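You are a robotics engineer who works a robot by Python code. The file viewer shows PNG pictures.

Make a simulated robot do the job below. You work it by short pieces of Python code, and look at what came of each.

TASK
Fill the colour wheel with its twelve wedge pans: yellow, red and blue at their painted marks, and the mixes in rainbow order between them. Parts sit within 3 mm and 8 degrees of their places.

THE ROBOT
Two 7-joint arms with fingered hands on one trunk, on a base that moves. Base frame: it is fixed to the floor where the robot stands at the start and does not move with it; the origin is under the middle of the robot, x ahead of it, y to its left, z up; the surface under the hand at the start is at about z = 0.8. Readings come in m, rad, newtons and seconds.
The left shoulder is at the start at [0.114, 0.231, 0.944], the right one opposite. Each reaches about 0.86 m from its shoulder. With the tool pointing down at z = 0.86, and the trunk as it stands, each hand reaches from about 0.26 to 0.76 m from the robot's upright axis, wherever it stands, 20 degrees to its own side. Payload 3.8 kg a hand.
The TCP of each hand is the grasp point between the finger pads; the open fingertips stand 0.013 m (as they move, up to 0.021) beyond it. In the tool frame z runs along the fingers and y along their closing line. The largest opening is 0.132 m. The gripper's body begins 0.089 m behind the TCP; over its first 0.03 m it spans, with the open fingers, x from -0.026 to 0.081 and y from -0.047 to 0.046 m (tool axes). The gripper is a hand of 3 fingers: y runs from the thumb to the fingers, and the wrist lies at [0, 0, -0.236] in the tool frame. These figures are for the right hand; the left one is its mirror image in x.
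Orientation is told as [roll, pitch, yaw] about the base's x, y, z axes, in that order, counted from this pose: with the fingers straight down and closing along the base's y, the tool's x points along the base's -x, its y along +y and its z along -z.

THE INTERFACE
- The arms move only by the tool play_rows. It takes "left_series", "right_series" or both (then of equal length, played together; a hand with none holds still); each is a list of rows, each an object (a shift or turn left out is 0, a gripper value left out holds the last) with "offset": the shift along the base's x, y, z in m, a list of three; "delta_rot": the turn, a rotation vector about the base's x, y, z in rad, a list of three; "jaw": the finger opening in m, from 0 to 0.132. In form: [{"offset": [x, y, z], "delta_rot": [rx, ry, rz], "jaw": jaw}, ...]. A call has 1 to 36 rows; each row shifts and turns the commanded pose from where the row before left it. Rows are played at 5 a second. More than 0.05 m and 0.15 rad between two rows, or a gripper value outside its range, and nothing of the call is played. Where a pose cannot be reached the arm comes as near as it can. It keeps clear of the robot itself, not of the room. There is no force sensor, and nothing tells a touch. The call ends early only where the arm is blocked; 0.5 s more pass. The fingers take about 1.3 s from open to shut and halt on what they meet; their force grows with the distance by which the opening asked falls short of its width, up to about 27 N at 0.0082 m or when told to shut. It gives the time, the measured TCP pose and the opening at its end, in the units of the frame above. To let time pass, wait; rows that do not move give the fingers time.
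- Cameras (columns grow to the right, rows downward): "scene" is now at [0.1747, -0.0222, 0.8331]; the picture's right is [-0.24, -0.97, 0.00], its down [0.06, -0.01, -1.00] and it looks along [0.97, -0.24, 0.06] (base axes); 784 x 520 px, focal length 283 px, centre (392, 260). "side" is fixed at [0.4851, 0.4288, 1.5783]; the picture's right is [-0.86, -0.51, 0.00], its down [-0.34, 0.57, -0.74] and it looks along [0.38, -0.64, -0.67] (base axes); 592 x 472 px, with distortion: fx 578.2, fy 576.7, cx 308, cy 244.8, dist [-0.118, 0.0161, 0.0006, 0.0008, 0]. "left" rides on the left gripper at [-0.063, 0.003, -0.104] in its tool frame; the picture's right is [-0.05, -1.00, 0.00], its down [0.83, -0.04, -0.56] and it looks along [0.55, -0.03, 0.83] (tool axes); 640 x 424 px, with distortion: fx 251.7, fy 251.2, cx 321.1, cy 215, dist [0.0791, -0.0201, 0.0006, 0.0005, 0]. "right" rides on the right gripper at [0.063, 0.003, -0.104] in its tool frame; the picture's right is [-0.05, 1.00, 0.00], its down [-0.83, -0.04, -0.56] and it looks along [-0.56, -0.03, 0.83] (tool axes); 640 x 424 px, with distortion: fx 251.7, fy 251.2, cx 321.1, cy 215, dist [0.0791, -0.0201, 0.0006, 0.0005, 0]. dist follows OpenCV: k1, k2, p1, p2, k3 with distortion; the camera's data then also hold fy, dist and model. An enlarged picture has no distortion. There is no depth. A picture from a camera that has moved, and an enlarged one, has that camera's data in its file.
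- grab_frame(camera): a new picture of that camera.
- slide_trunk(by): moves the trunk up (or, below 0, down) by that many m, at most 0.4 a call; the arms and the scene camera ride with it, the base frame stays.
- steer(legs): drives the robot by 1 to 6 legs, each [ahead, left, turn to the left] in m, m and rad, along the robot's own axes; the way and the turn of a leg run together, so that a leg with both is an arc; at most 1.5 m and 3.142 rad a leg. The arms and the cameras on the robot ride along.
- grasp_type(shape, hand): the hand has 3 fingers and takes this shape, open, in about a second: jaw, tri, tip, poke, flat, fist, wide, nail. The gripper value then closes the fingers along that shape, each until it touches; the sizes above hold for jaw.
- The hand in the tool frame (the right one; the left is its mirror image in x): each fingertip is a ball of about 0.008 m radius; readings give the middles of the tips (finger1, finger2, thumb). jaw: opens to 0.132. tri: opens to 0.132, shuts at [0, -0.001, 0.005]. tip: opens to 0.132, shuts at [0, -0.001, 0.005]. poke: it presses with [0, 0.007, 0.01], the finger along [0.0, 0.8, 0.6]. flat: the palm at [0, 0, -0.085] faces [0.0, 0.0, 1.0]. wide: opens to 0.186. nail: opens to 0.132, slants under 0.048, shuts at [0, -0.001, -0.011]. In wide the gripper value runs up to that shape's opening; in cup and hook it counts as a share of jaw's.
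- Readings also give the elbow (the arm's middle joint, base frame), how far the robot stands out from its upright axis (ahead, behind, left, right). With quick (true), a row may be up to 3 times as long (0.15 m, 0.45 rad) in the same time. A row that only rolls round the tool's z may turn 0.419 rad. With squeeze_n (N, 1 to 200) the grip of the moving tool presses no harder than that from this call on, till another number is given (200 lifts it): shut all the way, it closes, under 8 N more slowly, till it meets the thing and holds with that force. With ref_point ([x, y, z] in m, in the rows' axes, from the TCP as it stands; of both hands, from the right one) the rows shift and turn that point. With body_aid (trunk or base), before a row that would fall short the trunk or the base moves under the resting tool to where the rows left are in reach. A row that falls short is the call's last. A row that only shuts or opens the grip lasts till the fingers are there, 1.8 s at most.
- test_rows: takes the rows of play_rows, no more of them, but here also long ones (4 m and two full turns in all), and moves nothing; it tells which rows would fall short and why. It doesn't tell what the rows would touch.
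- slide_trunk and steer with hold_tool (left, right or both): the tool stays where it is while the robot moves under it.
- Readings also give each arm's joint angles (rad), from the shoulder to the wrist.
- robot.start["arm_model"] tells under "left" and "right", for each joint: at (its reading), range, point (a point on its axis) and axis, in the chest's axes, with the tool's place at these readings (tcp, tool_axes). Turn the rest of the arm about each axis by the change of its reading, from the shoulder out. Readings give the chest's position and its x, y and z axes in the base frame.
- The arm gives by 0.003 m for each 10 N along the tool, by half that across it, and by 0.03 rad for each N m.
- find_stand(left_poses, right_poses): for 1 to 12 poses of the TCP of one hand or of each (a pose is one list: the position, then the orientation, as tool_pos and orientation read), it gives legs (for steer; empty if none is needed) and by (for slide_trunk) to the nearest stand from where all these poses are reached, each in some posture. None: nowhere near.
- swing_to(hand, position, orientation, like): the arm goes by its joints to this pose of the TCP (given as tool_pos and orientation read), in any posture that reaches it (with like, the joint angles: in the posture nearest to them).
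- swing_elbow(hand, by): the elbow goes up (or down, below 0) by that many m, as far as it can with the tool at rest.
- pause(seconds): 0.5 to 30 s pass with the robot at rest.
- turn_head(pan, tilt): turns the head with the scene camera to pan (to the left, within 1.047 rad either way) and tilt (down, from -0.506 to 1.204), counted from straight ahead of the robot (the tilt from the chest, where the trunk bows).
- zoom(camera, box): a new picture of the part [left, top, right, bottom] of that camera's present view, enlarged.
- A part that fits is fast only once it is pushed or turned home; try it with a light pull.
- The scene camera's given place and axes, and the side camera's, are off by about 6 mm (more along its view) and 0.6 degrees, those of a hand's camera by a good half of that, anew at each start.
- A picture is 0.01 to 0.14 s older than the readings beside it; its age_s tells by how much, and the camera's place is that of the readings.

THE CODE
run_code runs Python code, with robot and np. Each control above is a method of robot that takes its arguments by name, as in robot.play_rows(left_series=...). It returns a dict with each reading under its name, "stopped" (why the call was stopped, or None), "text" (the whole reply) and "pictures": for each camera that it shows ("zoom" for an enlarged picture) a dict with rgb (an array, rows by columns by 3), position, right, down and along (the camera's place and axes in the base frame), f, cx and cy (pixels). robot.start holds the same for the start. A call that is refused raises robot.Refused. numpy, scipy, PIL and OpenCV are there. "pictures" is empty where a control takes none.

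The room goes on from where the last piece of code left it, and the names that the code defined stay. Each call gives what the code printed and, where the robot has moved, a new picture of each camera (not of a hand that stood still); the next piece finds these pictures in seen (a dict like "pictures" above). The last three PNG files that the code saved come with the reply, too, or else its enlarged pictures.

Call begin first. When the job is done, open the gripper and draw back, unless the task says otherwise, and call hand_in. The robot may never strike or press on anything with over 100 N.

Request:
begin()

```text
The code runs in /workdir/runs/start0.
time_s: 0.0
left_tool_pos: [0.4335, 0.0663, 1.0235]
left_orientation: [0.0, 0.0, 0.0]
left_grip_width: 0.132
left_shape: jaw
left_fingertips: [[-0.0124, 0.0739, 0.0048], [0.0114, 0.0742, 0.0043], [0.0001, -0.0752, 0.0043]]
left_joint angles: [2.714, 0.951, -1.147, 1.58, -0.979, 2.011, -0.148]
left_elbow: [0.3692, 0.3212, 1.119]
right_tool_pos: [0.4588, -0.3202, 1.0248]
right_orientation: [0.001, 0.0, 0.0]
right_grip_width: 0.1321
right_shape: jaw
right_fingertips: [[0.0115, 0.0739, 0.0053], [-0.0118, 0.0745, 0.0051], [-0.0005, -0.0757, 0.0033]]
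right_joint angles: [2.873, 0.026, 1.503, 1.595, 0.979, 2.011, 0.358]
right_elbow: [0.342, -0.0829, 1.1185]
trunk travel left (down, up): [-0.225, 0.257]
robot x, y, heading: [0.0023, -0.0017, 0.003]
stands out: [0.522, 0.301, 0.394, 0.407]
chest position: [0.0688, -0.0008, 0.9322]
chest axes: [[0.8015, 0.0, -0.598], [0.0, 1.0, 0.0], [0.598, 0.0, 0.8015]]
head pan, tilt: [-0.237, -0.059]
at 0 s; pictures: scene, right, left, side
```

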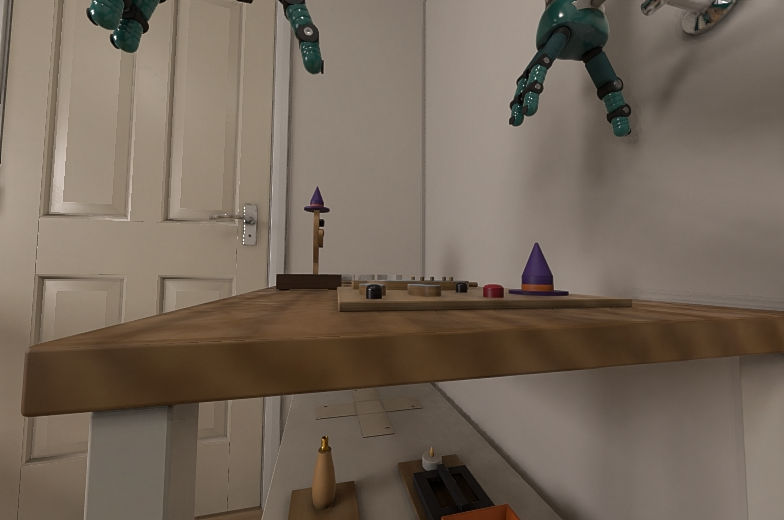

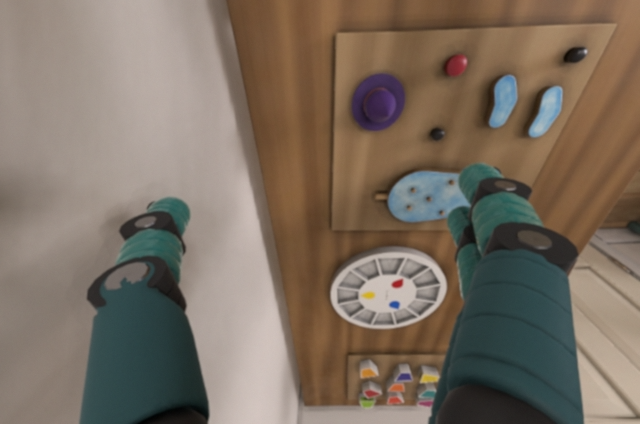

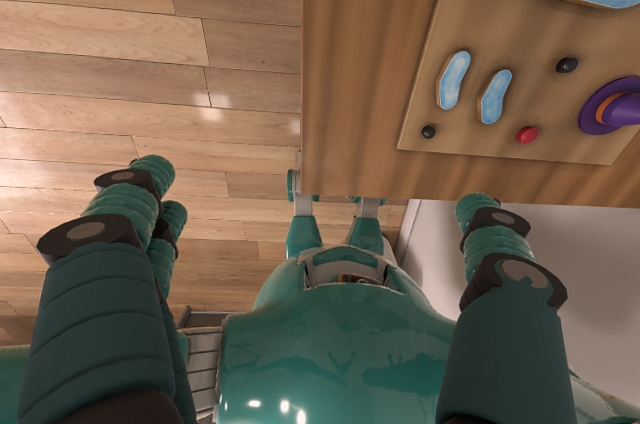

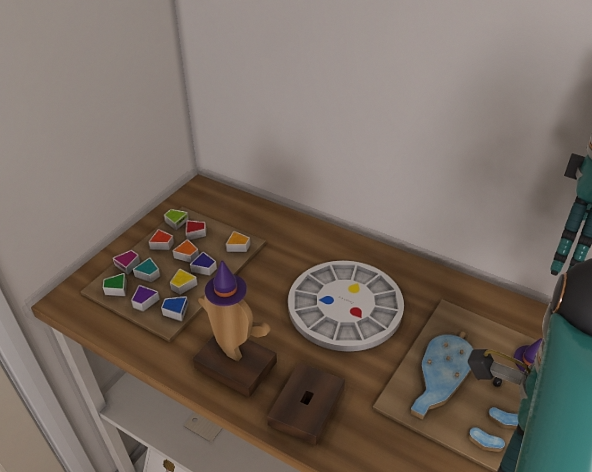

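```python
import os
print(os.getcwd())
s=robot.start
for k,v in s.items():
    if k not in('pictures','text'): print(k,v)
for k,p in s['pictures'].items():
    print(k,{a:b for a,b in p.items() if a!='rgb'})
from PIL import Image
z1=robot.zoom(camera='side',box=[70,190,280,350])
z2=robot.zoom(camera='side',box=[270,240,420,360])
print({a:b for a,b in z1['pictures']['zoom'].items() if a!='rgb'}, z1['pictures']['zoom']['rgb'].shape)
```

```text
/workdir/runs/start0
stopped None
time_s 0.0
left_tool_pos [0.4335, 0.0663, 1.0235]
left_orientation [0.0, 0.0, 0.0]
left_grip_width 0.132
left_shape jaw
left_fingertips [[-0.0124, 0.0739, 0.0048], [0.0114, 0.0742, 0.0043], [0.0001, -0.0752, 0.0043]]
left_joint angles [2.714, 0.951, -1.147, 1.58, -0.979, 2.011, -0.148]
left_elbow [0.3692, 0.3212, 1.119]
right_tool_pos [0.4588, -0.3202, 1.0248]
right_orientation [0.001, 0.0, 0.0]
right_grip_width 0.1321
right_shape jaw
right_fingertips [[0.0115, 0.0739, 0.0053], [-0.0118, 0.0745, 0.0051], [-0.0005, -0.0757, 0.0033]]
right_joint angles [2.873, 0.026, 1.503, 1.595, 0.979, 2.011, 0.358]
right_elbow [0.342, -0.0829, 1.1185]
trunk travel left (down, up) [-0.225, 0.257]
robot x, y, heading [0.0023, -0.0017, 0.003]
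stands out [0.522, 0.301, 0.394, 0.407]
chest position [0.0688, -0.0008, 0.9322]
chest axes [[0.8015, 0.0, -0.598], [0.0, 1.0, 0.0], [0.598, 0.0, 0.8015]]
head pan, tilt [-0.237, -0.059]
arm_model {'left': {'at': [2.71346, 0.9512, -1.14755, 1.57952, -0.97983, 2.00992, -0.14765], 'range': [[-1.15192, 2.96706], [-0.40143, 2.56563], [-2.56563, 2.56563], [0.03491, 2.51327], [-2.86234, 2.86234], [-2.00713, 2.00713], [-3.00197, 3.00197]], 'point': [[0.02, 0.1739, 0.0], [0.0285, 0.2314, 0.0372], [0.0604, 0.2667, 0.1214], [0.1307, 0.3227, 0.3305], [0.1264, 0.2481, 0.3965], [0.0966, 0.067, 0.4818], [0.1295, 0.067, 0.4377]], 'axis': [[0.0, -0.9553, -0.2955], [-0.9098, -0.1227, 0.3966], [-0.3302, -0.3652, -0.8704], [0.9328, -0.2672, -0.2418], [0.1472, 0.8949, -0.4213], [0.7928, 0.1479, 0.5912], [-0.5979, 0.0006, 0.8016]], 'slides': [False, False, False, False, False, False, False], 'tcp': [0.2379, 0.0669, 0.2923], 'tool_axes': [[-0.8016, -0.0008, -0.5979], [-0.0003, 1.0, -0.001], [0.5979, -0.0006, -0.8016]]}, 'right': {'at': [2.87368, 0.02548, 1.50238, 1.59575, 0.97983, 2.00992, 0.35744], 'range': [[-1.15192, 2.96706], [-0.40143, 2.56563], [-2.56563, 2.56563], [0.03491, 2.51327], [-2.86234, 2.86234], [-2.00713, 2.00713], [-3.00197, 3.00197]], 'point': [[0.02, -0.1739, 0.0], [0.0254, -0.2311, 0.0383], [0.0501, -0.1795, 0.1163], [0.1077, -0.0839, 0.3146], [0.1152, -0.1495, 0.3893], [0.1151, -0.3211, 0.4966], [0.148, -0.3211, 0.4525]], 'axis': [[0.0, -0.9553, 0.2955], [0.9643, -0.0782, -0.2529], [0.2548, 0.5332, 0.8067], [0.967, -0.1357, -0.2158], [-0.0007, -0.8481, 0.5299], [0.7504, 0.3498, 0.5609], [0.5986, 0.0003, -0.8011]], 'slides': [False, False, False, False, False, False, False], 'tcp': [0.2565, -0.321, 0.3072], 'tool_axes': [[-0.8011, 0.0001, -0.5986], [-0.0001, 1.0, 0.0003],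 [0.5986, 0.0003, -0.8011]]}}
scene {'position': array([ 0.1747, -0.0222,  0.8331]), 'right': array([-0.2356, -0.9718,  0.    ]), 'down': array([ 0.0574, -0.0139, -0.9983]), 'along': array([ 0.9701, -0.2352,  0.059 ]), 'f': 283.4, 'cx': 392.0, 'cy': 260.0, 'age_s': 0.124}
right {'position': array([ 0.3952, -0.3163,  1.1304]), 'right': array([5.390e-02, 9.985e-01, 2.000e-04]), 'down': array([ 0.83  , -0.045 ,  0.5559]), 'along': array([ 0.5552, -0.0298, -0.8312]), 'f': 251.7, 'cx': 321.1, 'cy': 215.0, 'fy': 251.2, 'dist': array([ 0.0791, -0.0201,  0.0006,  0.0005,  0.    ]), 'model': 'radial', 'age_s': 0.125}
left {'position': array([0.4974, 0.0703, 1.128 ]), 'right': array([ 5.410e-02, -9.985e-01,  4.000e-04]), 'down': array([-0.8298, -0.0447,  0.5563]), 'along': array([-0.5554, -0.0304, -0.831 ]), 'f': 251.7, 'cx': 321.1, 'cy': 215.0, 'fy': 251.2, 'dist': array([ 0.0791, -0.0201,  0.0006,  0.0005,  0.    ]), 'model': 'radial', 'age_s': 0.107}
side {'position': array([0.4851, 0.4288, 1.5783]), 'right': array([-0.8596, -0.511 ,  0.    ]), 'down': array([-0.3412,  0.5739, -0.7444]), 'along': array([ 0.3804, -0.6399, -0.6677]), 'f': 578.2, 'cx': 308.0, 'cy': 244.8, 'fy': 576.7, 'dist': array([-0.118 ,  0.0161,  0.0006,  0.0008,  0.    ]), 'model': 'radial', 'age_s': 0.11}
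{'position': array([0.4851, 0.4288, 1.5783]), 'right': array([-0.8596, -0.511 ,  0.    ]), 'down': array([-0.3412,  0.5739, -0.7444]), 'along': array([ 0.3804, -0.6399, -0.6677]), 'f': 1583.4, 'cx': 668.7, 'cy': 167.0, 'age_s': 0.11} (476, 592, 3)
at 0 s; pictures: 002_zoom.png, 003_zoom.png
```

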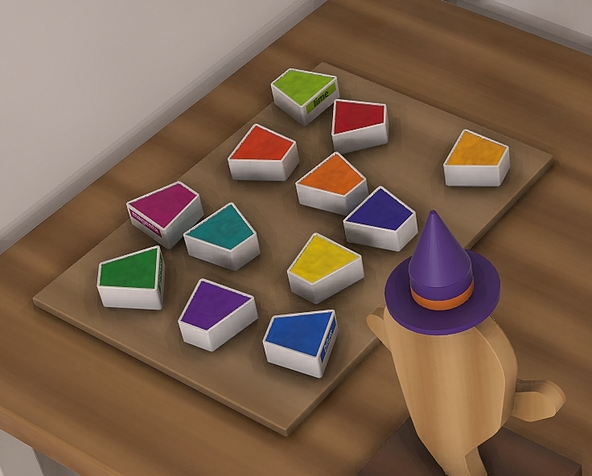

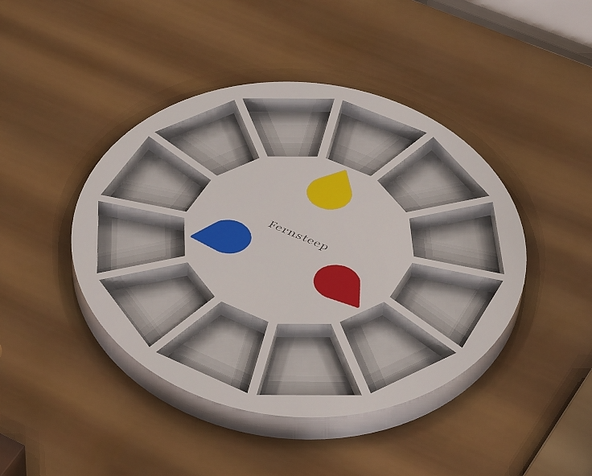

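```python
import cv2, numpy as np
from scipy.spatial.transform import Rotation as Rot
np.set_printoptions(precision=4,suppress=True,linewidth=160)
def K(p): return np.array([[p['f'],0,p['cx']],[0,p.get('fy',p['f']),p['cy']],[0,0,1.]])
def D(p): return np.array(p.get('dist',np.zeros(5)),float)
def RM(p): return np.stack([p['right'],p['down'],p['along']],1)
def rays(p,uv):
    uv=np.array(uv,float).reshape(-1,1,2)
    n=cv2.undistortPointsIter(uv,K(p),D(p),None,None,(3,50,1e-9)).reshape(-1,2)
    d=np.c_[n,np.ones(len(n))]@RM(p).T
    return d/np.linalg.norm(d,axis=1,keepdims=True)
def onz(p,uv,z):
    d=rays(p,uv); o=np.array(p['position'])
    return o+d*((z-o[2])/d[:,2])[:,None]
def proj(p,X):
    X=np.array(X,float).reshape(-1,3)
    c=(X-p['position'])@RM(p)
    return cv2.projectPoints(c,np.zeros(3),np.zeros(3),K(p),D(p))[0].reshape(-1,2)
def tri(ps,uvs):
    A=np.zeros((3,3));b=np.zeros(3);ds=[]
    for p,uv in zip(ps,uvs):
        d=rays(p,uv)[0];M=np.eye(3)-np.outer(d,d);A+=M;b+=M@p['position'];ds.append(M)
    X=np.linalg.solve(A,b)
    return X,[round(float(np.linalg.norm(M@(X-p['position']))),4) for M,p in zip(ds,ps)]
P=s['pictures']
print('yellow',tri([P['side'],P['right']],[(354,288),(369,296)]))
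print('red',tri([P['side'],P['right']],[(356,312),(398,284)]))
print('blue',tri([P['side'],P['right']],[(327,300),(395,305)]))
for n,uv in dict(tabFL=(32,308),tabFR=(198,174),tabedge=(330,470),wall=(545,300),trayA=(82,292),trayB=(170,338),trayC=(267,243),trayD=(184,208),standA=(194,358),standB=(250,393),standC=(277,360),st2a=(267,415),st2b=(315,443),st2c=(345,380),st2d=(299,362),bd=(373,407),bd2=(441,301)).items():
    print(n,onz(P['side'],uv,0.8))
print('hat',tri([P['side'],P['scene']],[(224,262),(317,186)]))
print('hat2',tri([P['left'],P['scene']],[(640,110),(536,242)]))
print('tab corner',tri([P['left'],P['scene']],[(301,194),(28,348)]))
print(onz(P['left'],[(301,194),(301,0),(640,207)],0.8))
print(onz(P['right'],[(303,404),(227,0)],0.8))
```

```text
yellow (array([ 0.7895, -0.2462,  0.8161]), [0.0032, 0.0032])
red (array([ 0.7596, -0.1959,  0.8157]), [0.0029, 0.0029])
blue (array([ 0.8177, -0.1954,  0.8158]), [0.0034, 0.0034])
tabFL [[1.2772 0.0936 0.8   ]]
tabFR [[ 1.279  -0.3999  0.8   ]]
tabedge [[0.656  0.0803 0.8   ]]
wall [[ 0.472  -0.4097  0.8   ]]
trayA [[1.2261 0.0148 0.8   ]]
trayB [[1.0098 0.0116 0.8   ]]
trayC [[ 1.0027 -0.2794  0.8   ]]
trayD [[ 1.2232 -0.2824  0.8   ]]
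standA [[0.9472 0.0235 0.8   ]]
standB [[0.8278 0.0315 0.8   ]]
standC [[ 0.8263 -0.0447  0.8   ]]
st2a [[0.7828 0.0509 0.8   ]]
st2b [[0.6959 0.0542 0.8   ]]
st2c [[ 0.7108 -0.0671  0.8   ]]
st2d [[ 0.7929 -0.0599  0.8   ]]
bd [[ 0.6496 -0.0446  0.8   ]]
bd2 [[ 0.6405 -0.3088  0.8   ]]
hat (array([ 0.8676, -0.0001,  1.0475]), [0.0056, 0.0056])
hat2 (array([ 0.4473, -0.245 ,  0.8636]), [0.0119, 0.0119])
tab corner (array([0.3173, 0.0896, 0.8054]), [0.0003, 0.0003])
[[ 0.3141  0.0901  0.8   ]
 [ 0.5283  0.0915  0.8   ]
 [ 0.317  -0.3973  0.8   ]]
[[ 1.2853 -0.4181  0.8   ]
 [ 0.3588 -0.4061  0.8   ]]
at 0 s; pictures: none, as the robot has not moved
```

```python
def save(p,name,scale=1):
    im=Image.fromarray(np.asarray(p['rgb'] if isinstance(p,dict) else p).astype(np.uint8))
    if scale!=1: im=im.resize((int(im.width*scale),int(im.height*scale)),Image.LANCZOS)
    im.save(name)
r=robot.turn_head(pan=1.04,tilt=0.1)
print(r['text'])
save(robot.grab_frame(camera='scene')['pictures']['scene'],'a.png')
r=robot.turn_head(pan=0.5,tilt=0.4)
```

```text
time_s: 1.6
left_tool_pos: [0.4336, 0.0663, 1.0235]
left_orientation: [0.0, 0.0, 0.002]
left_grip_width: 0.132
left_shape: jaw
left_fingertips: [[-0.0124, 0.0739, 0.0048], [0.0114, 0.0742, 0.0043], [0.0001, -0.0752, 0.0043]]
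left_joint angles: [2.714, 0.951, -1.147, 1.58, -0.979, 2.011, -0.148]
left_elbow: [0.3692, 0.3212, 1.119]
right_tool_pos: [0.4588, -0.3202, 1.0248]
right_orientation: [0.001, 0.0, 0.0]
right_grip_width: 0.1321
right_shape: jaw
right_fingertips: [[0.0115, 0.0739, 0.0053], [-0.0118, 0.0745, 0.0051], [-0.0005, -0.0757, 0.0033]]
right_joint angles: [2.873, 0.026, 1.503, 1.595, 0.979, 2.011, 0.358]
right_elbow: [0.342, -0.0829, 1.1185]
trunk travel left (down, up): [-0.225, 0.257]
robot x, y, heading: [0.0023, -0.0017, 0.003]
stands out: [0.522, 0.301, 0.394, 0.407]
chest position: [0.0688, -0.0008, 0.9322]
chest axes: [[0.8015, 0.0, -0.598], [0.0, 1.0, 0.0], [0.598, 0.0, 0.8015]]
head pan, tilt: [0.6, 0.4]
cut short: leg 1
at 3 s; pictures: scene, side, a.png
```

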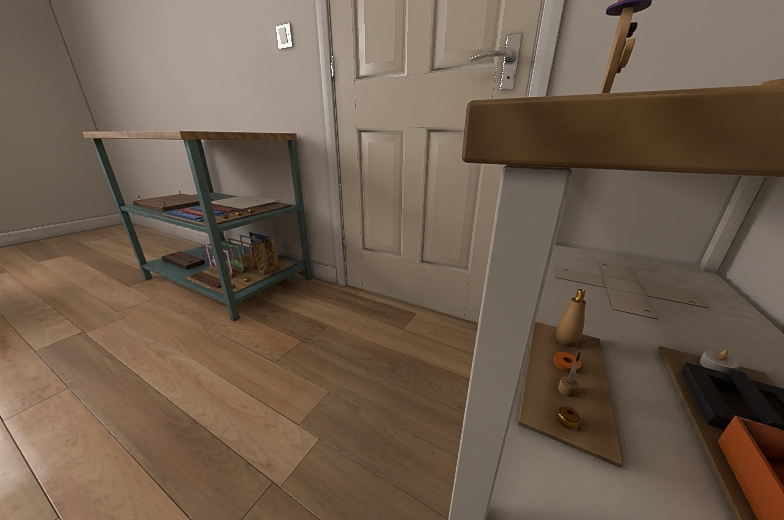

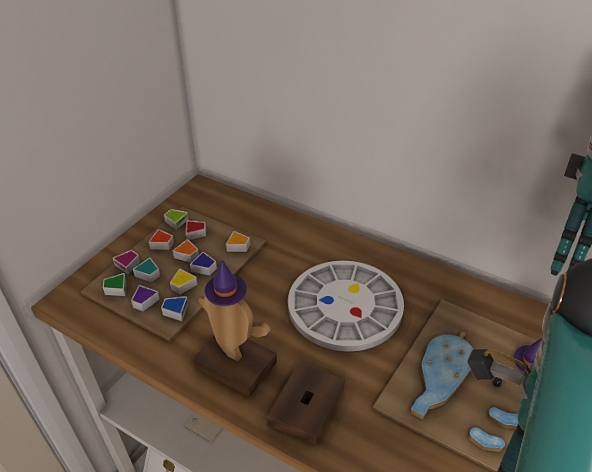

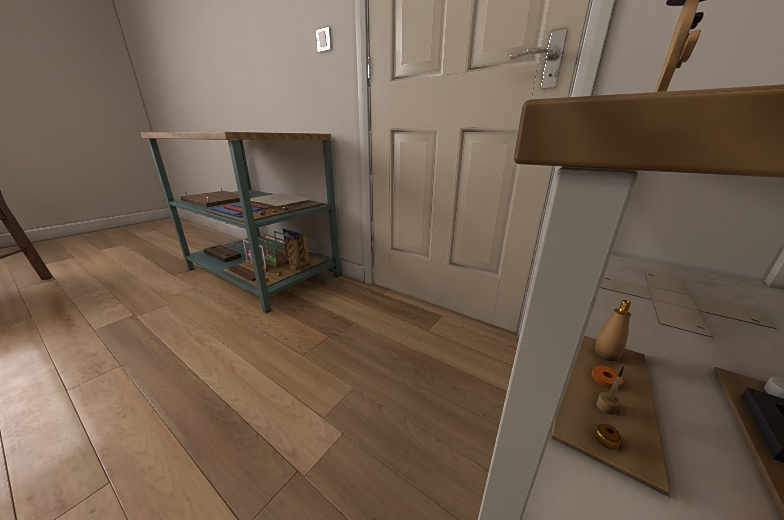

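```python
p=seen['scene']; print({a:b for a,b in p.items() if a!='rgb'})
print(onz(p,[(234,320),(148,279),(308,280),(345,287),(476,322),(0,248),(120,226)],0.0))
print(robot.find_stand(left_poses=[[0.79,-0.21,0.83,0,0,-1.57],[1.2,-0.25,0.83,0,0,-1.57],[1.2,-0.0,0.83,0,0,-1.57],[1.03,-0.0,0.83,0,0,-1.57]]))
import inspect
print([m for m in dir(robot) if not m.startswith('_')])
```

```text
{'position': array([0.1691, 0.0471, 0.7882]), 'right': array([ 0.4808, -0.8769,  0.    ]), 'down': array([-0.3412, -0.1871, -0.9212]), 'along': array([ 0.8077,  0.4429, -0.3891]), 'f': 283.4, 'cx': 392.0, 'cy': 260.0, 'age_s': 0.098}
[[0.7998 1.251  0.    ]
 [0.8175 2.1193 0.    ]
 [1.2819 1.2441 0.    ]
 [1.3186 0.9901 0.    ]
 [1.3375 0.2367 0.    ]
 [0.5228 3.7929 0.    ]
 [1.2645 3.745  0.    ]]
{'stopped': None, 'text': 'legs: [[0.75, 0.375, 0.0], [0.0, 0.0, -1.571]]\nby: 0.0', 'legs': [[0.75, 0.375, 0.0], [0.0, 0.0, -1.571]], 'by': 0.0, 'pictures': {}}
['Refused', 'start']
at 3 s; pictures: scene, side
```

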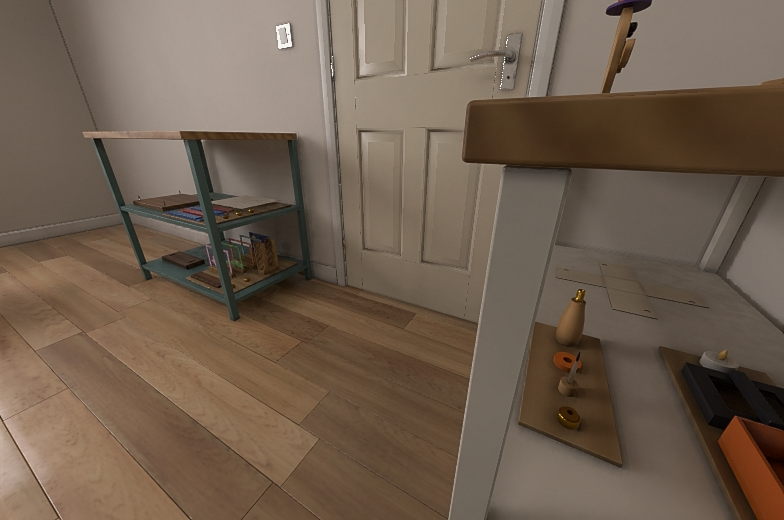

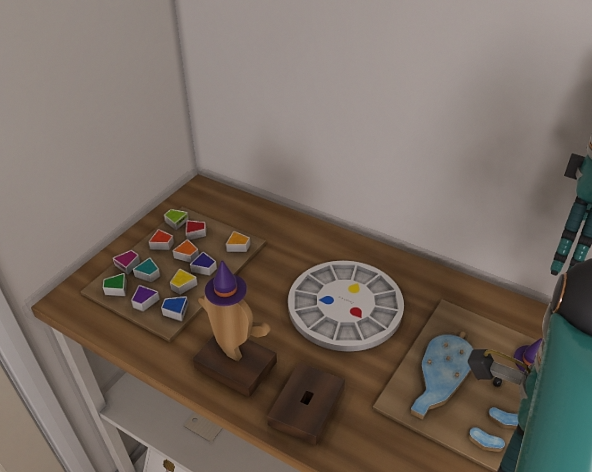

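```python
def brief(r,keys=None):
    for k,v in r.items():
        if k in('text','pictures','arm_model') or 'fingertips' in k or 'shape' in k: continue
        if keys and not any(x in k for x in keys): continue
        print(' ',k,v)
print(onz(P['left'],[(293,170),(293,200),(383,200)],0.05))
r=robot.slide_trunk(by=0.25); brief(r)
```

```text
[[ 0.0186  0.1731  0.05  ]
 [-0.1412  0.1746  0.05  ]
 [-0.1175 -0.2691  0.05  ]]
  stopped None
  time_s 6.3
  left_tool_pos [0.437, 0.0677, 1.271]
  left_orientation [0.0, 0.002, 0.0]
  left_grip_width 0.132
  left_joint angles [2.178, 0.768, -1.143, 1.272, -1.126, 2.007, -0.436]
  left_elbow [0.2999, 0.2942, 1.3742]
  right_tool_pos [0.4619, -0.3204, 1.272]
  right_orientation [0.003, 0.004, -0.002]
  right_grip_width 0.1321
  right_joint angles [2.374, 0.072, 1.724, 1.267, 1.14, 2.012, 0.625]
  right_elbow [0.2829, -0.125, 1.372]
  trunk travel left (down, up) [-0.475, 0.007]
  robot x, y, heading [0.0025, -0.0017, 0.003]
  stands out [0.524, 0.28, 0.368, 0.407]
  chest position [-0.0089, -0.0001, 1.1773]
  chest axes [[0.9872, 0.0, -0.1594], [0.0, 1.0, -0.0001], [0.1594, 0.0001, 0.9872]]
  head pan, tilt [0.501, 0.4]
at 6 s; pictures: scene, right, left, side
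```

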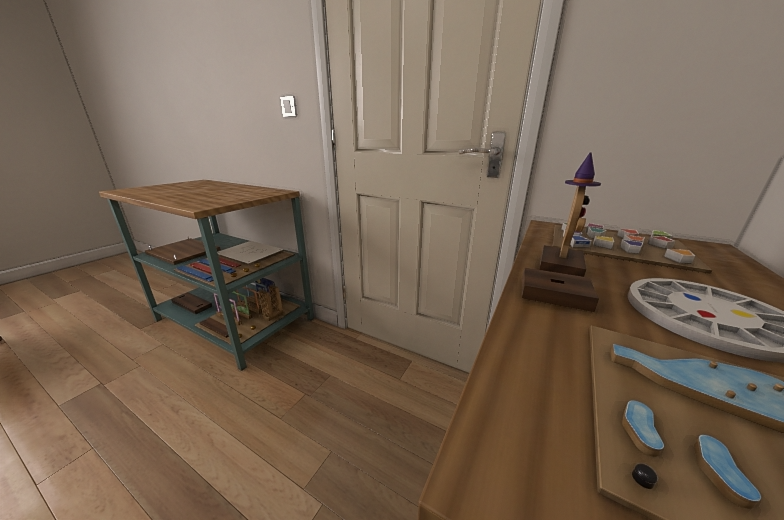

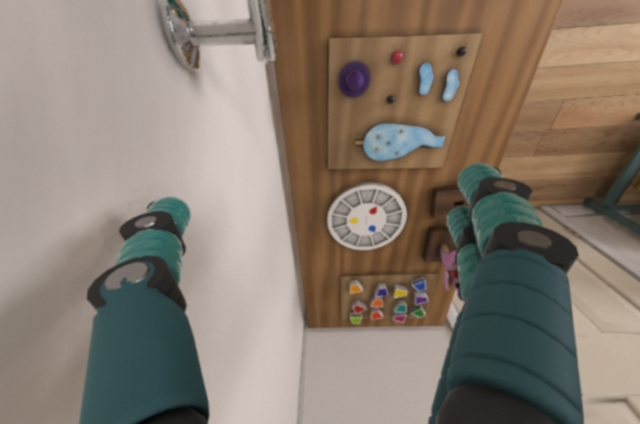

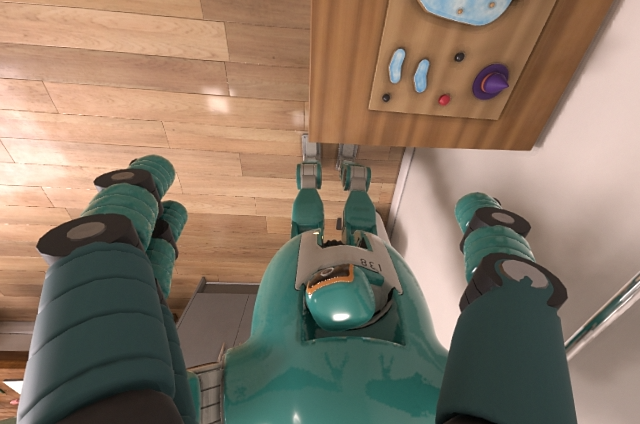

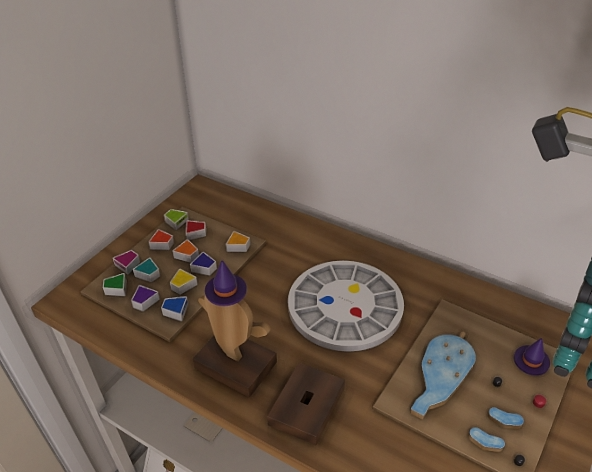

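```python
r=robot.steer(legs=[[0,0.58,0]]); brief(r,['stopped','robot x','tool_pos','stands','cut'])
r=robot.steer(legs=[[0.45,0,0],[0,0,-1.574]]); brief(r)
r=robot.turn_head(pan=0.3,tilt=0.45)
```

```text
stopped None
  left_tool_pos [0.4336, 0.6459, 1.2734]
  right_tool_pos [0.4577, 0.2575, 1.2743]
  robot x, y, heading [-0.0015, 0.5789, 0.002]
  stands out [0.521, 0.28, 0.367, 0.407]
  stopped None
  time_s 18.6
  left_tool_pos [0.5131, 0.1433, 1.2734]
  left_orientation [0.0, -0.003, -1.59]
  left_grip_width 0.132
  left_joint angles [2.182, 0.766, -1.141, 1.272, -1.126, 2.009, -0.435]
  left_elbow [0.7447, 0.276, 1.3714]
  right_tool_pos [0.1258, 0.1259, 1.2743]
  right_orientation [0.003, -0.003, -1.592]
  right_grip_width 0.1321
  right_joint angles [2.377, 0.072, 1.723, 1.271, 1.14, 2.012, 0.623]
  right_elbow [0.3251, 0.2985, 1.3738]
  trunk travel left (down, up) [-0.474, 0.007]
  robot x, y, heading [0.455, 0.5807, -1.592]
  stands out [0.521, 0.28, 0.367, 0.406]
  chest position [0.4552, 0.5897, 1.1777]
  chest axes [[-0.018, -0.9873, -0.1577], [0.9998, -0.0181, -0.0002], [-0.0027, -0.1577, 0.9875]]
  head pan, tilt [0.501, 0.4]
at 20 s; pictures: scene, right, left, side
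```

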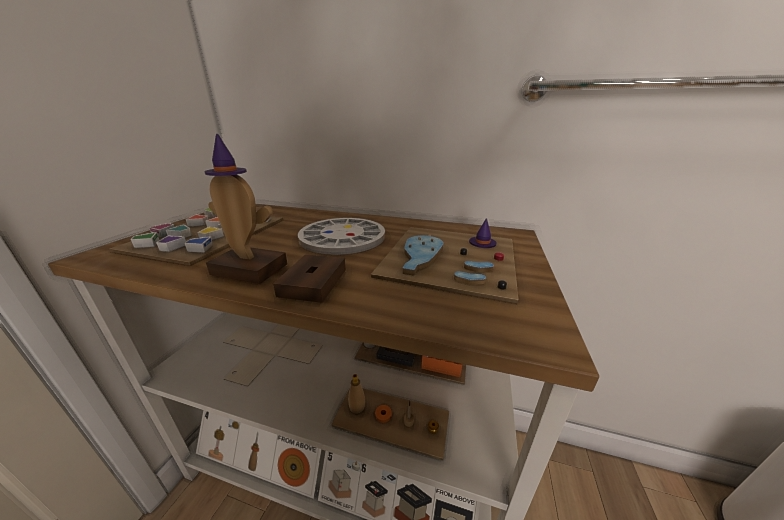

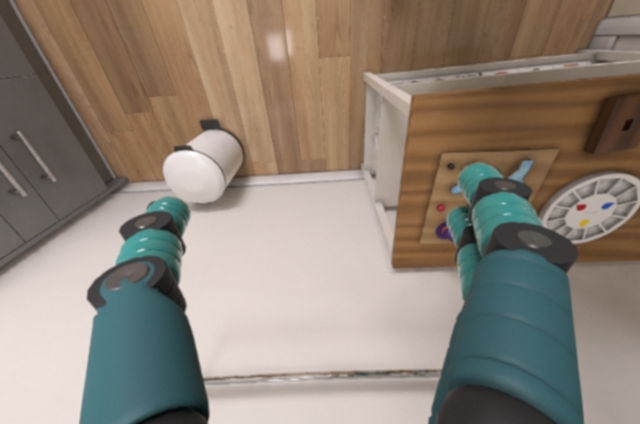

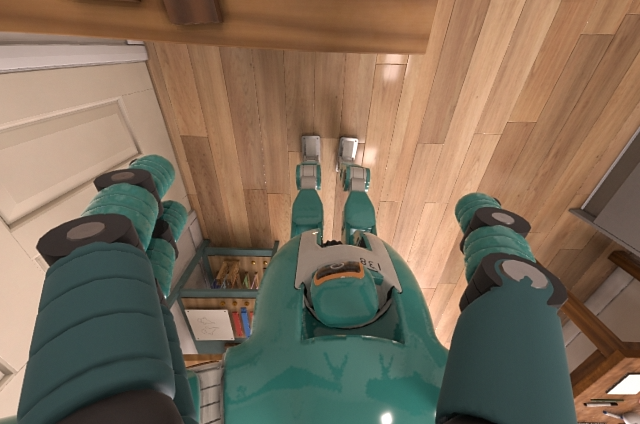

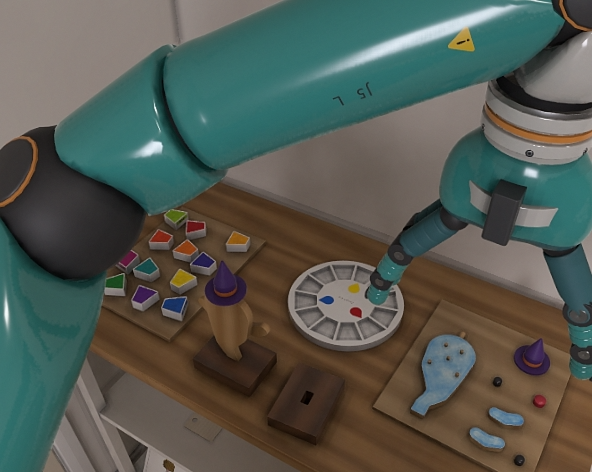

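```python
from scipy.optimize import least_squares
AM=robot.start['arm_model']
R0=np.diag([-1.,1,-1])
def oriR(o): return Rot.from_euler('xyz',o).as_matrix()@R0
def fk(side,q,cp,cax):
    m=AM[side]; R=np.eye(3); t=np.zeros(3); pts=[]
    for i in range(7):
        p=np.array(m['point'][i]);a=np.array(m['axis'][i]);a=a/np.linalg.norm(a)
        pts.append(R@p+t)
        Ri=Rot.from_rotvec(a*(q[i]-m['at'][i])).as_matrix()
        t=R@(p-Ri@p)+t; R=R@Ri
    tcp=R@np.array(m['tcp'])+t; TA=R@np.array(m['tool_axes']).T
    C=np.array(cax).T
    return C@tcp+cp, C@TA, np.array(pts)@C.T+cp
r=robot.pause(seconds=0.5)
t,Rm,pts=fk('left',r['left_joint angles'],np.array(r['chest position']),r['chest axes'])
print(t,r['left_tool_pos']);print(Rm);print(oriR(r['left_orientation']));print(pts,r['left_elbow'])
print('hat',tri([P['side'],seen['scene']],[(224,262),(218,133)]))
print('hat',tri([P['scene'],seen['scene']],[(317,186),(218,133)]))
print('wheel y',tri([P['side'],seen['scene']],[(327,300),(326,232)]))
```

```text
[0.5128 0.1433 1.2736] [0.5128, 0.1432, 1.2734]
[[ 0.0212  0.9997 -0.0017]
 [ 0.9998 -0.0211 -0.0034]
 [-0.0035 -0.0016 -1.    ]]
[[ 0.0192  0.9998 -0.0001]
 [ 0.9998 -0.0192 -0.003 ]
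 [-0.003  -0.     -1.    ]]
[[0.6285 0.5668 1.1745]
 [0.6876 0.5443 1.2022]
 [0.713  0.4645 1.2505]
 [0.7441 0.2744 1.3718]
 [0.6809 0.2176 1.4239]
 [0.5131 0.1441 1.5099]
 [0.5131 0.1439 1.4549]] [0.7445, 0.273, 1.3691]
hat (array([0.8621, 0.0049, 1.0492]), [0.0045, 0.0045])
hat (array([ 0.8652, -0.0047,  1.0496]), [0.0004, 0.0004])
wheel y (array([ 0.8041, -0.1801,  0.833 ]), [0.0038, 0.0038])
at 20 s; pictures: scene, side
```

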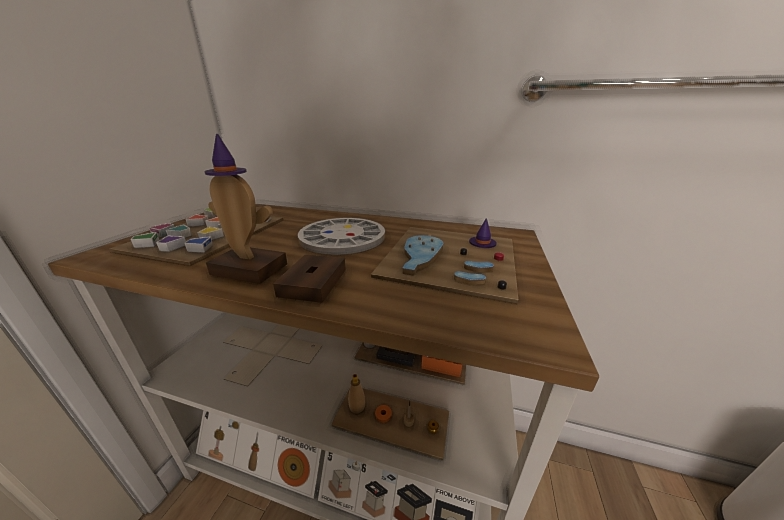

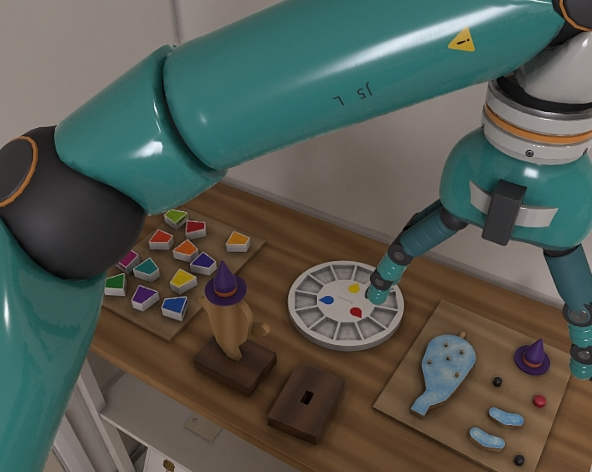

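```python
print('feet',onz(seen['left'],[(311,136),(349,137)],0.02) if 'left' in seen else onz(robot.grab_frame(camera='left')['pictures']['left'],[(311,136),(349,137)],0.02))
def chest_for(bx,by,h):
    Rz=Rot.from_euler('z',h).as_matrix()
    cp=np.array([bx,by,0])+Rz@np.array([-0.0089,0,1.1773])
    C=Rz@np.array([[0.9872,0,-0.1594],[0,1,0],[0.1594,0,0.9872]]).T
    return cp,C.T
def ik(side,pos,Rt,cp,cax,q0,ez=None,w=0.02):
    lo,hi=np.array(AM[side]['range']).T
    def f(q):
        t,Rm,pts=fk(side,q,cp,cax)
        e=[(t-pos)*10,Rot.from_matrix(Rm@Rt.T).as_rotvec()*2,(q-q0)*1e-3]
        if ez is not None: e.append([(pts[3][2]-ez)*w])
        return np.concatenate(e)
    o=least_squares(f,np.clip(q0,lo+1e-3,hi-1e-3),bounds=(lo,hi))
    t,Rm,pts=fk(side,o.x,cp,cax)
    return o.x,np.linalg.norm(t-pos),pts
def segd(p,a,b):
    u=np.clip((p-a)@(b-a)/((b-a)@(b-a)),0,1);return np.linalg.norm(a+u*(b-a)-p)
HAT=np.array([0.865,0.0,1.05])
q0=np.array([1.5,0.6,-1.0,1.0,-0.8,1.2,0])
for st in [(0.75,0.33,-1.57),(0.76,0.36,-2.0),(0.8,0.38,-2.2)]:
    cp,cax=chest_for(*st);print(st)
    for T in [(0.79,-0.28),(0.72,-0.22),(0.86,-0.21),(0.8,-0.14),(1.2,-0.2),(1.03,-0.23),(1.05,-0.02),(1.18,-0.01)]:
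        q,e,pts=ik('left',np.array([*T,0.825]),oriR([0,0,-1.57]),cp,cax,q0,ez=1.25,w=0.3)
        print(T,round(e,4),q.round(2),'sh',pts[1].round(2),'el',pts[3].round(2),'hat',round(min(segd(HAT,pts[1],pts[3]),segd(HAT,pts[3],pts[5])),3))
```

```text
feet [[0.5554 0.4782 0.02  ]
 [0.3529 0.4775 0.02  ]]
(0.75, 0.33, -1.57)
(0.79, -0.28) 0.0006 [ 1.75  0.06 -2.57  0.34 -0.31  1.19 -1.19] sh [0.99 0.3  1.19] el [ 0.89 -0.01  1.15] hat 0.096
(0.72, -0.22) 0.0001 [ 1.97  0.02 -2.57  0.78 -0.27  0.95 -0.99] sh [0.98 0.3  1.2 ] el [ 0.86 -0.    1.21] hat 0.143
(0.86, -0.21) 0.0 [ 1.93  0.5  -2.28  1.24 -0.85  0.82 -0.84] sh [0.98 0.3  1.2 ] el [ 1.   -0.02  1.25] hat 0.168
(0.8, -0.14) 0.0 [ 1.91  0.52 -2.08  1.51 -1.2   0.85 -0.41] sh [0.98 0.3  1.2 ] el [ 1.   -0.02  1.25] hat 0.125
(1.2, -0.2) 0.0 [ 1.82  1.   -2.56  1.12 -0.56  0.81 -1.67] sh [0.99 0.3  1.19] el [1.16 0.03 1.25] hat 0.315
(1.03, -0.23) 0.0 [ 1.87  0.78 -2.38  1.2  -0.77  0.82 -1.22] sh [0.99 0.3  1.2 ] el [ 1.09 -0.01  1.25] hat 0.25
(1.05, -0.02) 0.0 [ 1.69  1.38 -2.03  2.15 -1.73  0.9  -0.46] sh [0.99 0.3  1.19] el [1.24 0.11 1.25] hat 0.186
(1.18, -0.01) 0.0 [ 1.51  1.67 -1.93  2.01 -1.6   0.89 -0.95] sh [0.99 0.3  1.19] el [1.29 0.2  1.25] hat 0.315
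(0.76, 0.36, -2.0)
(0.79, -0.28) 0.0 [ 1.88  0.73 -2.49  1.13 -0.6   0.81 -0.92] sh [0.96 0.23 1.2 ] el [ 0.92 -0.09  1.25] hat 0.194
(0.72, -0.22) 0.0 [ 1.87  0.72 -2.25  1.31 -0.95  0.83 -0.52] sh [0.96 0.23 1.2 ] el [ 0.91 -0.08  1.25] hat 0.189
(0.86, -0.21) 0.0 [ 1.76  1.16 -2.11  1.62 -1.3   0.86 -0.49] sh [0.96 0.23 1.19] el [ 1.05 -0.08  1.25] hat 0.19
(0.8, -0.14) 0.0 [ 1.77  1.08 -2.05  1.83 -1.48  0.88 -0.13] sh [0.96 0.23 1.19] el [ 1.02 -0.08  1.25] hat 0.139
(1.2, -0.2) 0.0 [ 1.47  1.74 -2.1   1.43 -1.07  0.84 -1.41] sh [0.96 0.23 1.19] el [1.21 0.03 1.25] hat 0.283
(1.03, -0.23) 0.0 [ 1.66  1.48 -2.13  1.56 -1.23  0.85 -0.93] sh [0.96 0.23 1.19] el [ 1.15 -0.03  1.25] hat 0.267
(1.05, -0.02) 0.0 [ 1.28  1.93 -1.86  2.36 -1.88  0.83 -0.37] sh [0.96 0.23 1.18] el [1.24 0.08 1.27] hat 0.186
(1.18, -0.01) 0.0 [ 1.83  2.32 -2.44  2.13 -1.73  0.9  -1.01] sh [0.96 0.23 1.2 ] el [1.28 0.2  1.25] hat 0.289
(0.8, 0.38, -2.2)
(0.79, -0.28) 0.0 [ 1.82  0.97 -2.39  1.22 -0.79  0.82 -0.77] sh [0.97 0.21 1.19] el [ 0.94 -0.1   1.25] hat 0.2
(0.72, -0.22) 0.0 [ 1.83  0.92 -2.23  1.37 -1.03  0.83 -0.43] sh [0.97 0.21 1.2 ] el [ 0.92 -0.1   1.25] hat 0.194
(0.86, -0.21) 0.0 [ 1.7   1.35 -2.09  1.69 -1.36  0.86 -0.41] sh [0.97 0.21 1.19] el [ 1.06 -0.09  1.25] hat 0.195
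(0.8, -0.14) 0.0 [ 1.73  1.25 -2.05  1.88 -1.52  0.88 -0.04] sh [0.97 0.21 1.19] el [ 1.03 -0.1   1.25] hat 0.142
(1.2, -0.2) 0.0 [ 1.84  1.94 -2.57  1.51 -1.08  0.77 -1.37] sh [0.97 0.21 1.2 ] el [1.22 0.02 1.27] hat 0.279
(1.03, -0.23) 0.0 [ 1.5   1.7  -2.    1.65 -1.31  0.86 -0.83] sh [0.97 0.21 1.19] el [ 1.16 -0.04  1.25] hat 0.265
(1.05, -0.02) 0.0 [ 1.92  2.18 -2.56  2.39 -1.98  0.92 -0.33] sh [0.97 0.21 1.2 ] el [1.26 0.08 1.25] hat 0.186
(1.18, -0.01) 0.0 [ 1.73  2.54 -2.42  2.2  -1.78  0.9  -0.96] sh [0.97 0.21 1.19] el [1.29 0.19 1.25] hat 0.278
at 20 s; pictures: none, as the robot has not moved
```

```python
r=robot.steer(legs=[[0.215,0.25,0],[0,0,-0.41]]); brief(r)
r=robot.turn_head(pan=0.6,tilt=0.4); print(r['head pan, tilt'])
```

```text
stopped None
  time_s 24.3
  left_tool_pos [0.5839, -0.0644, 1.2744]
  left_orientation [0.001, -0.004, -1.997]
  left_grip_width 0.132
  left_joint angles [2.182, 0.766, -1.141, 1.272, -1.126, 2.009, -0.435]
  left_elbow [0.8484, -0.0355, 1.3719]
  right_tool_pos [0.22, 0.0726, 1.2751]
  right_orientation [0.004, -0.002, -1.998]
  right_grip_width 0.1321
  right_joint angles [2.377, 0.072, 1.723, 1.271, 1.14, 2.012, 0.623]
  right_elbow [0.4719, 0.1508, 1.3741]
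  trunk travel left (down, up) [-0.474, 0.007]
  robot x, y, heading [0.7039, 0.3578, -1.992]
  stands out [0.521, 0.28, 0.368, 0.406]
  chest position [0.7064, 0.3679, 1.1779]
  chest axes [[-0.4067, -0.8998, -0.1577], [0.9113, -0.4118, -0.0003], [-0.0646, -0.1439, 0.9875]]
  head pan, tilt [0.298, 0.449]
[0.6, 0.398]
at 26 s; pictures: scene, right, left, side
```

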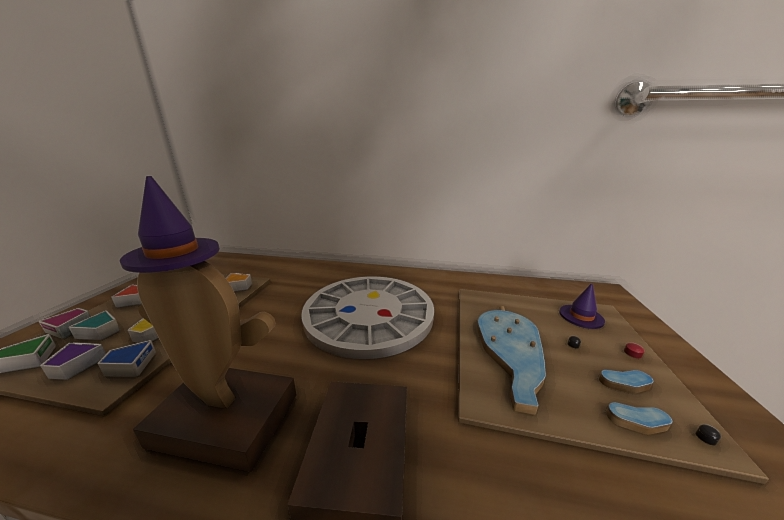

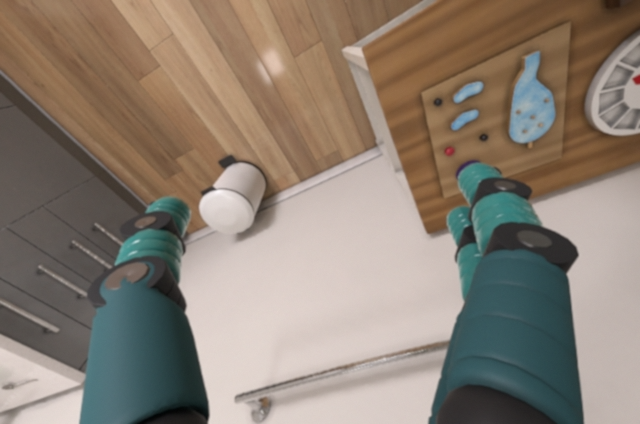

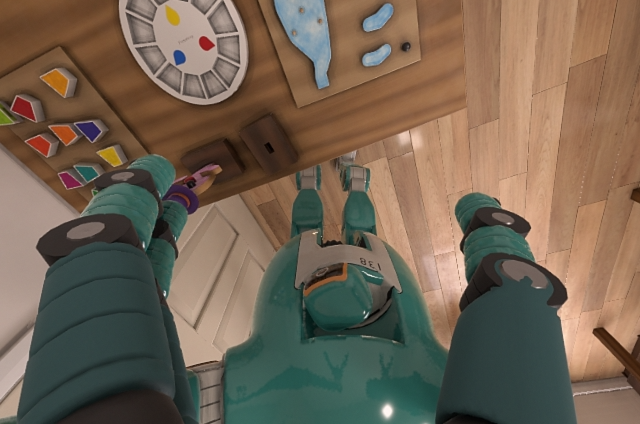

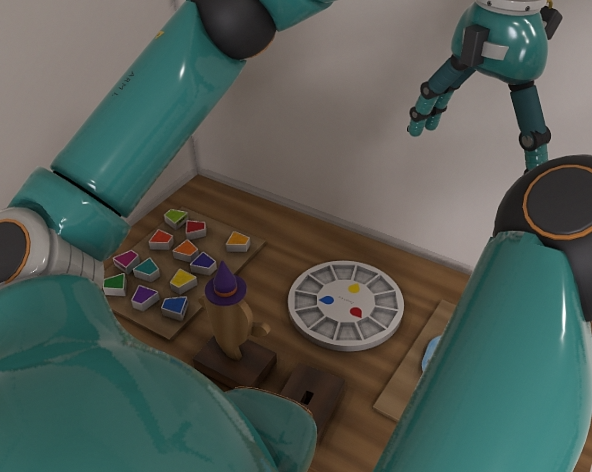

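```python
ST={'r':r}
def upd(r):
    if 'left_tool_pos' in r: ST['r']=r
    return r
def cur(side='left'):
    r=ST['r']; return np.array(r[side+'_tool_pos']),oriR(r[side+'_orientation'])
def yawR(y): return oriR([0,0,y])
def mkrows(dp,rv,step=0.04,rstep=0.13,jaw=None):
    n=int(max(1,np.ceil(np.linalg.norm(dp)/step),np.ceil(np.linalg.norm(rv)/rstep)))
    rows=[{'offset':[float(a) for a in np.array(dp)/n],'delta_rot':[float(a) for a in np.array(rv)/n]} for i in range(n)]
    if jaw is not None: rows[0]['jaw']=float(jaw)
    return rows
def play(rows,side='left',**kw):
    for i in range(0,len(rows),36):
        r=upd(robot.play_rows(**{side+'_series':rows[i:i+36]},**kw))
        if r['stopped'] or 'short' in r['text']:
            print('!!',r['stopped'],[l for l in r['text'].split('\n') if 'short' in l or 'block' in l]); break
    return r
def rowsto(pos,Rt=None,side='left',**kw):
    p,Rc=cur(side)
    rv=np.zeros(3) if Rt is None else Rot.from_matrix(Rt@Rc.T).as_rotvec()
    return mkrows(np.array(pos)-p,rv,**kw)
def goto(pos,Rt=None,side='left',**kw):
    return play(rowsto(pos,Rt,side,**kw),side)
def stat(side='left'):
    r=ST['r'];t,Rm,pts=fk(side,r[side+'_joint angles'],np.array(r['chest position']),r['chest axes'])
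    print('t',r['time_s'],'tcp',r[side+'_tool_pos'],'ori',r[side+'_orientation'],'w',r[side+'_grip_width'],'q',r[side+'_joint angles'],'el',r[side+'_elbow'],'hat %.3f'%min(segd(HAT,pts[1],pts[3]),segd(HAT,pts[3],pts[5]),segd(HAT,pts[5],t)),'chest z',r['chest position'][2])
upd(r)
rows=rowsto([0.76,-0.24,1.10],yawR(-2.0))
print(robot.test_rows(left_series=rows)['text'])
r=play(rows);stat();print(r['text'])
```

```text
every row is in reach
left fingertips at the last pose, as now bent (base frame): [[0.822, -0.281, 1.095], [0.832, -0.259, 1.095], [0.691, -0.208, 1.096]]
t 27.6 tcp [0.7595, -0.2403, 1.1017] ori [0.0, -0.002, -1.997] w 0.132 q [1.861, 1.211, -1.426, 1.401, -1.272, 1.674, -0.977] el [0.9966, -0.0583, 1.2982] hat 0.231 chest z 1.1794
time_s: 27.6
left_tool_pos: [0.7595, -0.2403, 1.1017]
left_orientation: [0.0, -0.002, -1.997]
left_grip_width: 0.132
left_shape: jaw
left_fingertips: [[-0.0124, 0.0739, 0.0048], [0.0114, 0.0742, 0.0043], [0.0001, -0.0752, 0.0043]]
left_joint angles: [1.861, 1.211, -1.426, 1.401, -1.272, 1.674, -0.977]
left_elbow: [0.9966, -0.0583, 1.2982]
right_tool_pos: [0.2203, 0.0732, 1.2746]
right_orientation: [0.004, -0.002, -1.998]
right_grip_width: 0.1321
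right_shape: jaw
right_fingertips: [[0.0115, 0.0739, 0.0053], [-0.0118, 0.0745, 0.0051], [-0.0005, -0.0757, 0.0033]]
right_joint angles: [2.374, 0.072, 1.724, 1.271, 1.14, 2.011, 0.623]
right_elbow: [0.4731, 0.151, 1.3719]
left joints allow a turn about the tool's z of: [1.92, -4.014]
trunk travel left (down, up): [-0.474, 0.007]
robot x, y, heading: [0.7038, 0.3577, -1.992]
stands out: [0.608, 0.28, 0.515, 0.406]
chest position: [0.7061, 0.3681, 1.1794]
chest axes: [[-0.4073, -0.9001, -0.1547], [0.9111, -0.4122, -0.0001], [-0.0637, -0.141, 0.988]]
head pan, tilt: [0.6, 0.398]
at 28 s; pictures: scene, left, side
```

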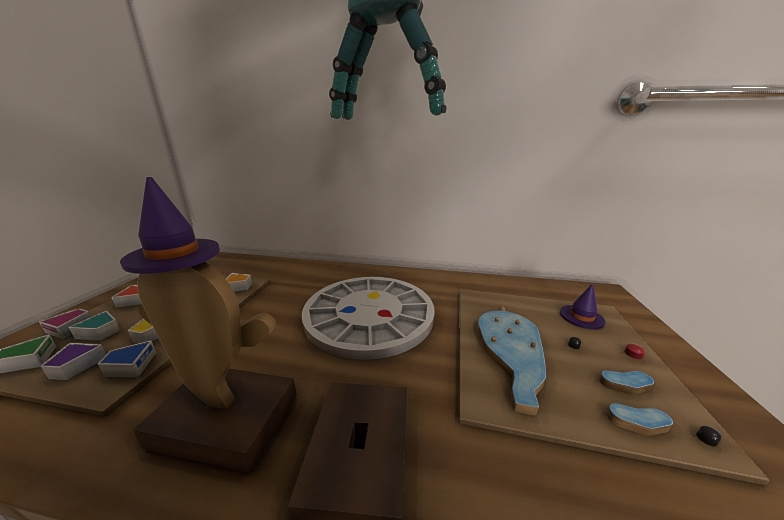

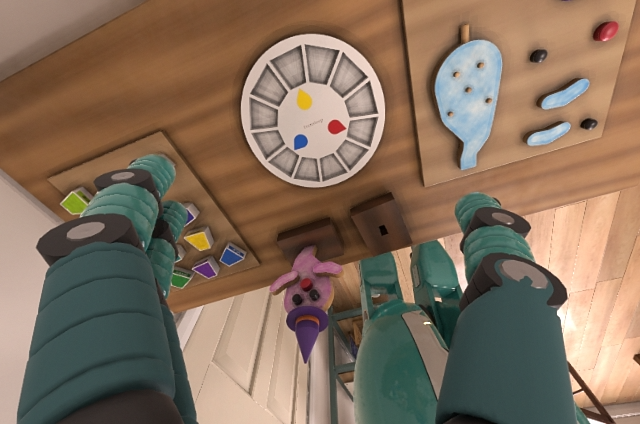

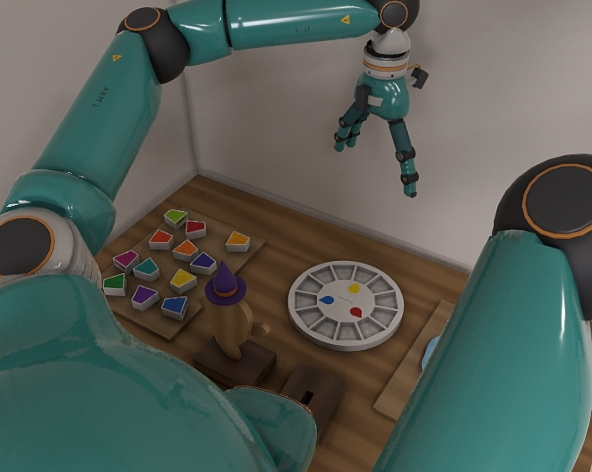

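```python
VIEWS=[]
def look(tag=None):
    r=robot.grab_frame(camera='left'); p=r['pictures']['left']
    p['tcp'],p['R']=cur(); p['tag']=tag; VIEWS.append(p); return p
look('wheel')
r=goto([0.785,-0.225,1.0],yawR(-2.0));stat()
r=goto([0.785,-0.225,0.92],yawR(-2.0));stat()
robot.pause(seconds=0.5)
p=look('wheel');print({a:b for a,b in p.items() if a!='rgb'})
g=robot.grab_frame(camera='left');print([k for k in g])
save(p,'a.png',2)
```

```text
t 28.6 tcp [0.7837, -0.2237, 0.9985] ori [0.0, 0.001, -2.001] w 0.132 q [1.696, 1.297, -1.489, 1.607, -1.344, 1.454, -0.929] el [1.03, -0.0585, 1.2613] hat 0.224 chest z 1.1792
t 29.5 tcp [0.7851, -0.2269, 0.9199] ori [-0.002, 0.001, -2.001] w 0.132 q [1.59, 1.257, -1.553, 1.606, -1.415, 1.297, -0.923] el [1.0244, -0.0646, 1.2313] hat 0.208 chest z 1.1787
{'position': array([ 0.761 , -0.2852,  1.0236]), 'right': array([-0.9289,  0.3703,  0.0004]), 'down': array([0.3076, 0.7711, 0.5575]), 'along': array([ 0.2062,  0.518 , -0.8301]), 'f': 251.7, 'cx': 321.1, 'cy': 215.0, 'fy': 251.2, 'dist': array([ 0.0791, -0.0201,  0.0006,  0.0005,  0.    ]), 'model': 'radial', 'age_s': 0.102, 'tcp': array([ 0.7851, -0.2269,  0.9199]), 'R': array([[ 0.4171,  0.9089, -0.0014],
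       [ 0.9089, -0.4171,  0.0017],
       [ 0.001 , -0.002 , -1.    ]]), 'tag': 'wheel'}
['stopped', 'text', 'taken', 'pictures']
at 30 s; pictures: scene, left, side, a.png
```

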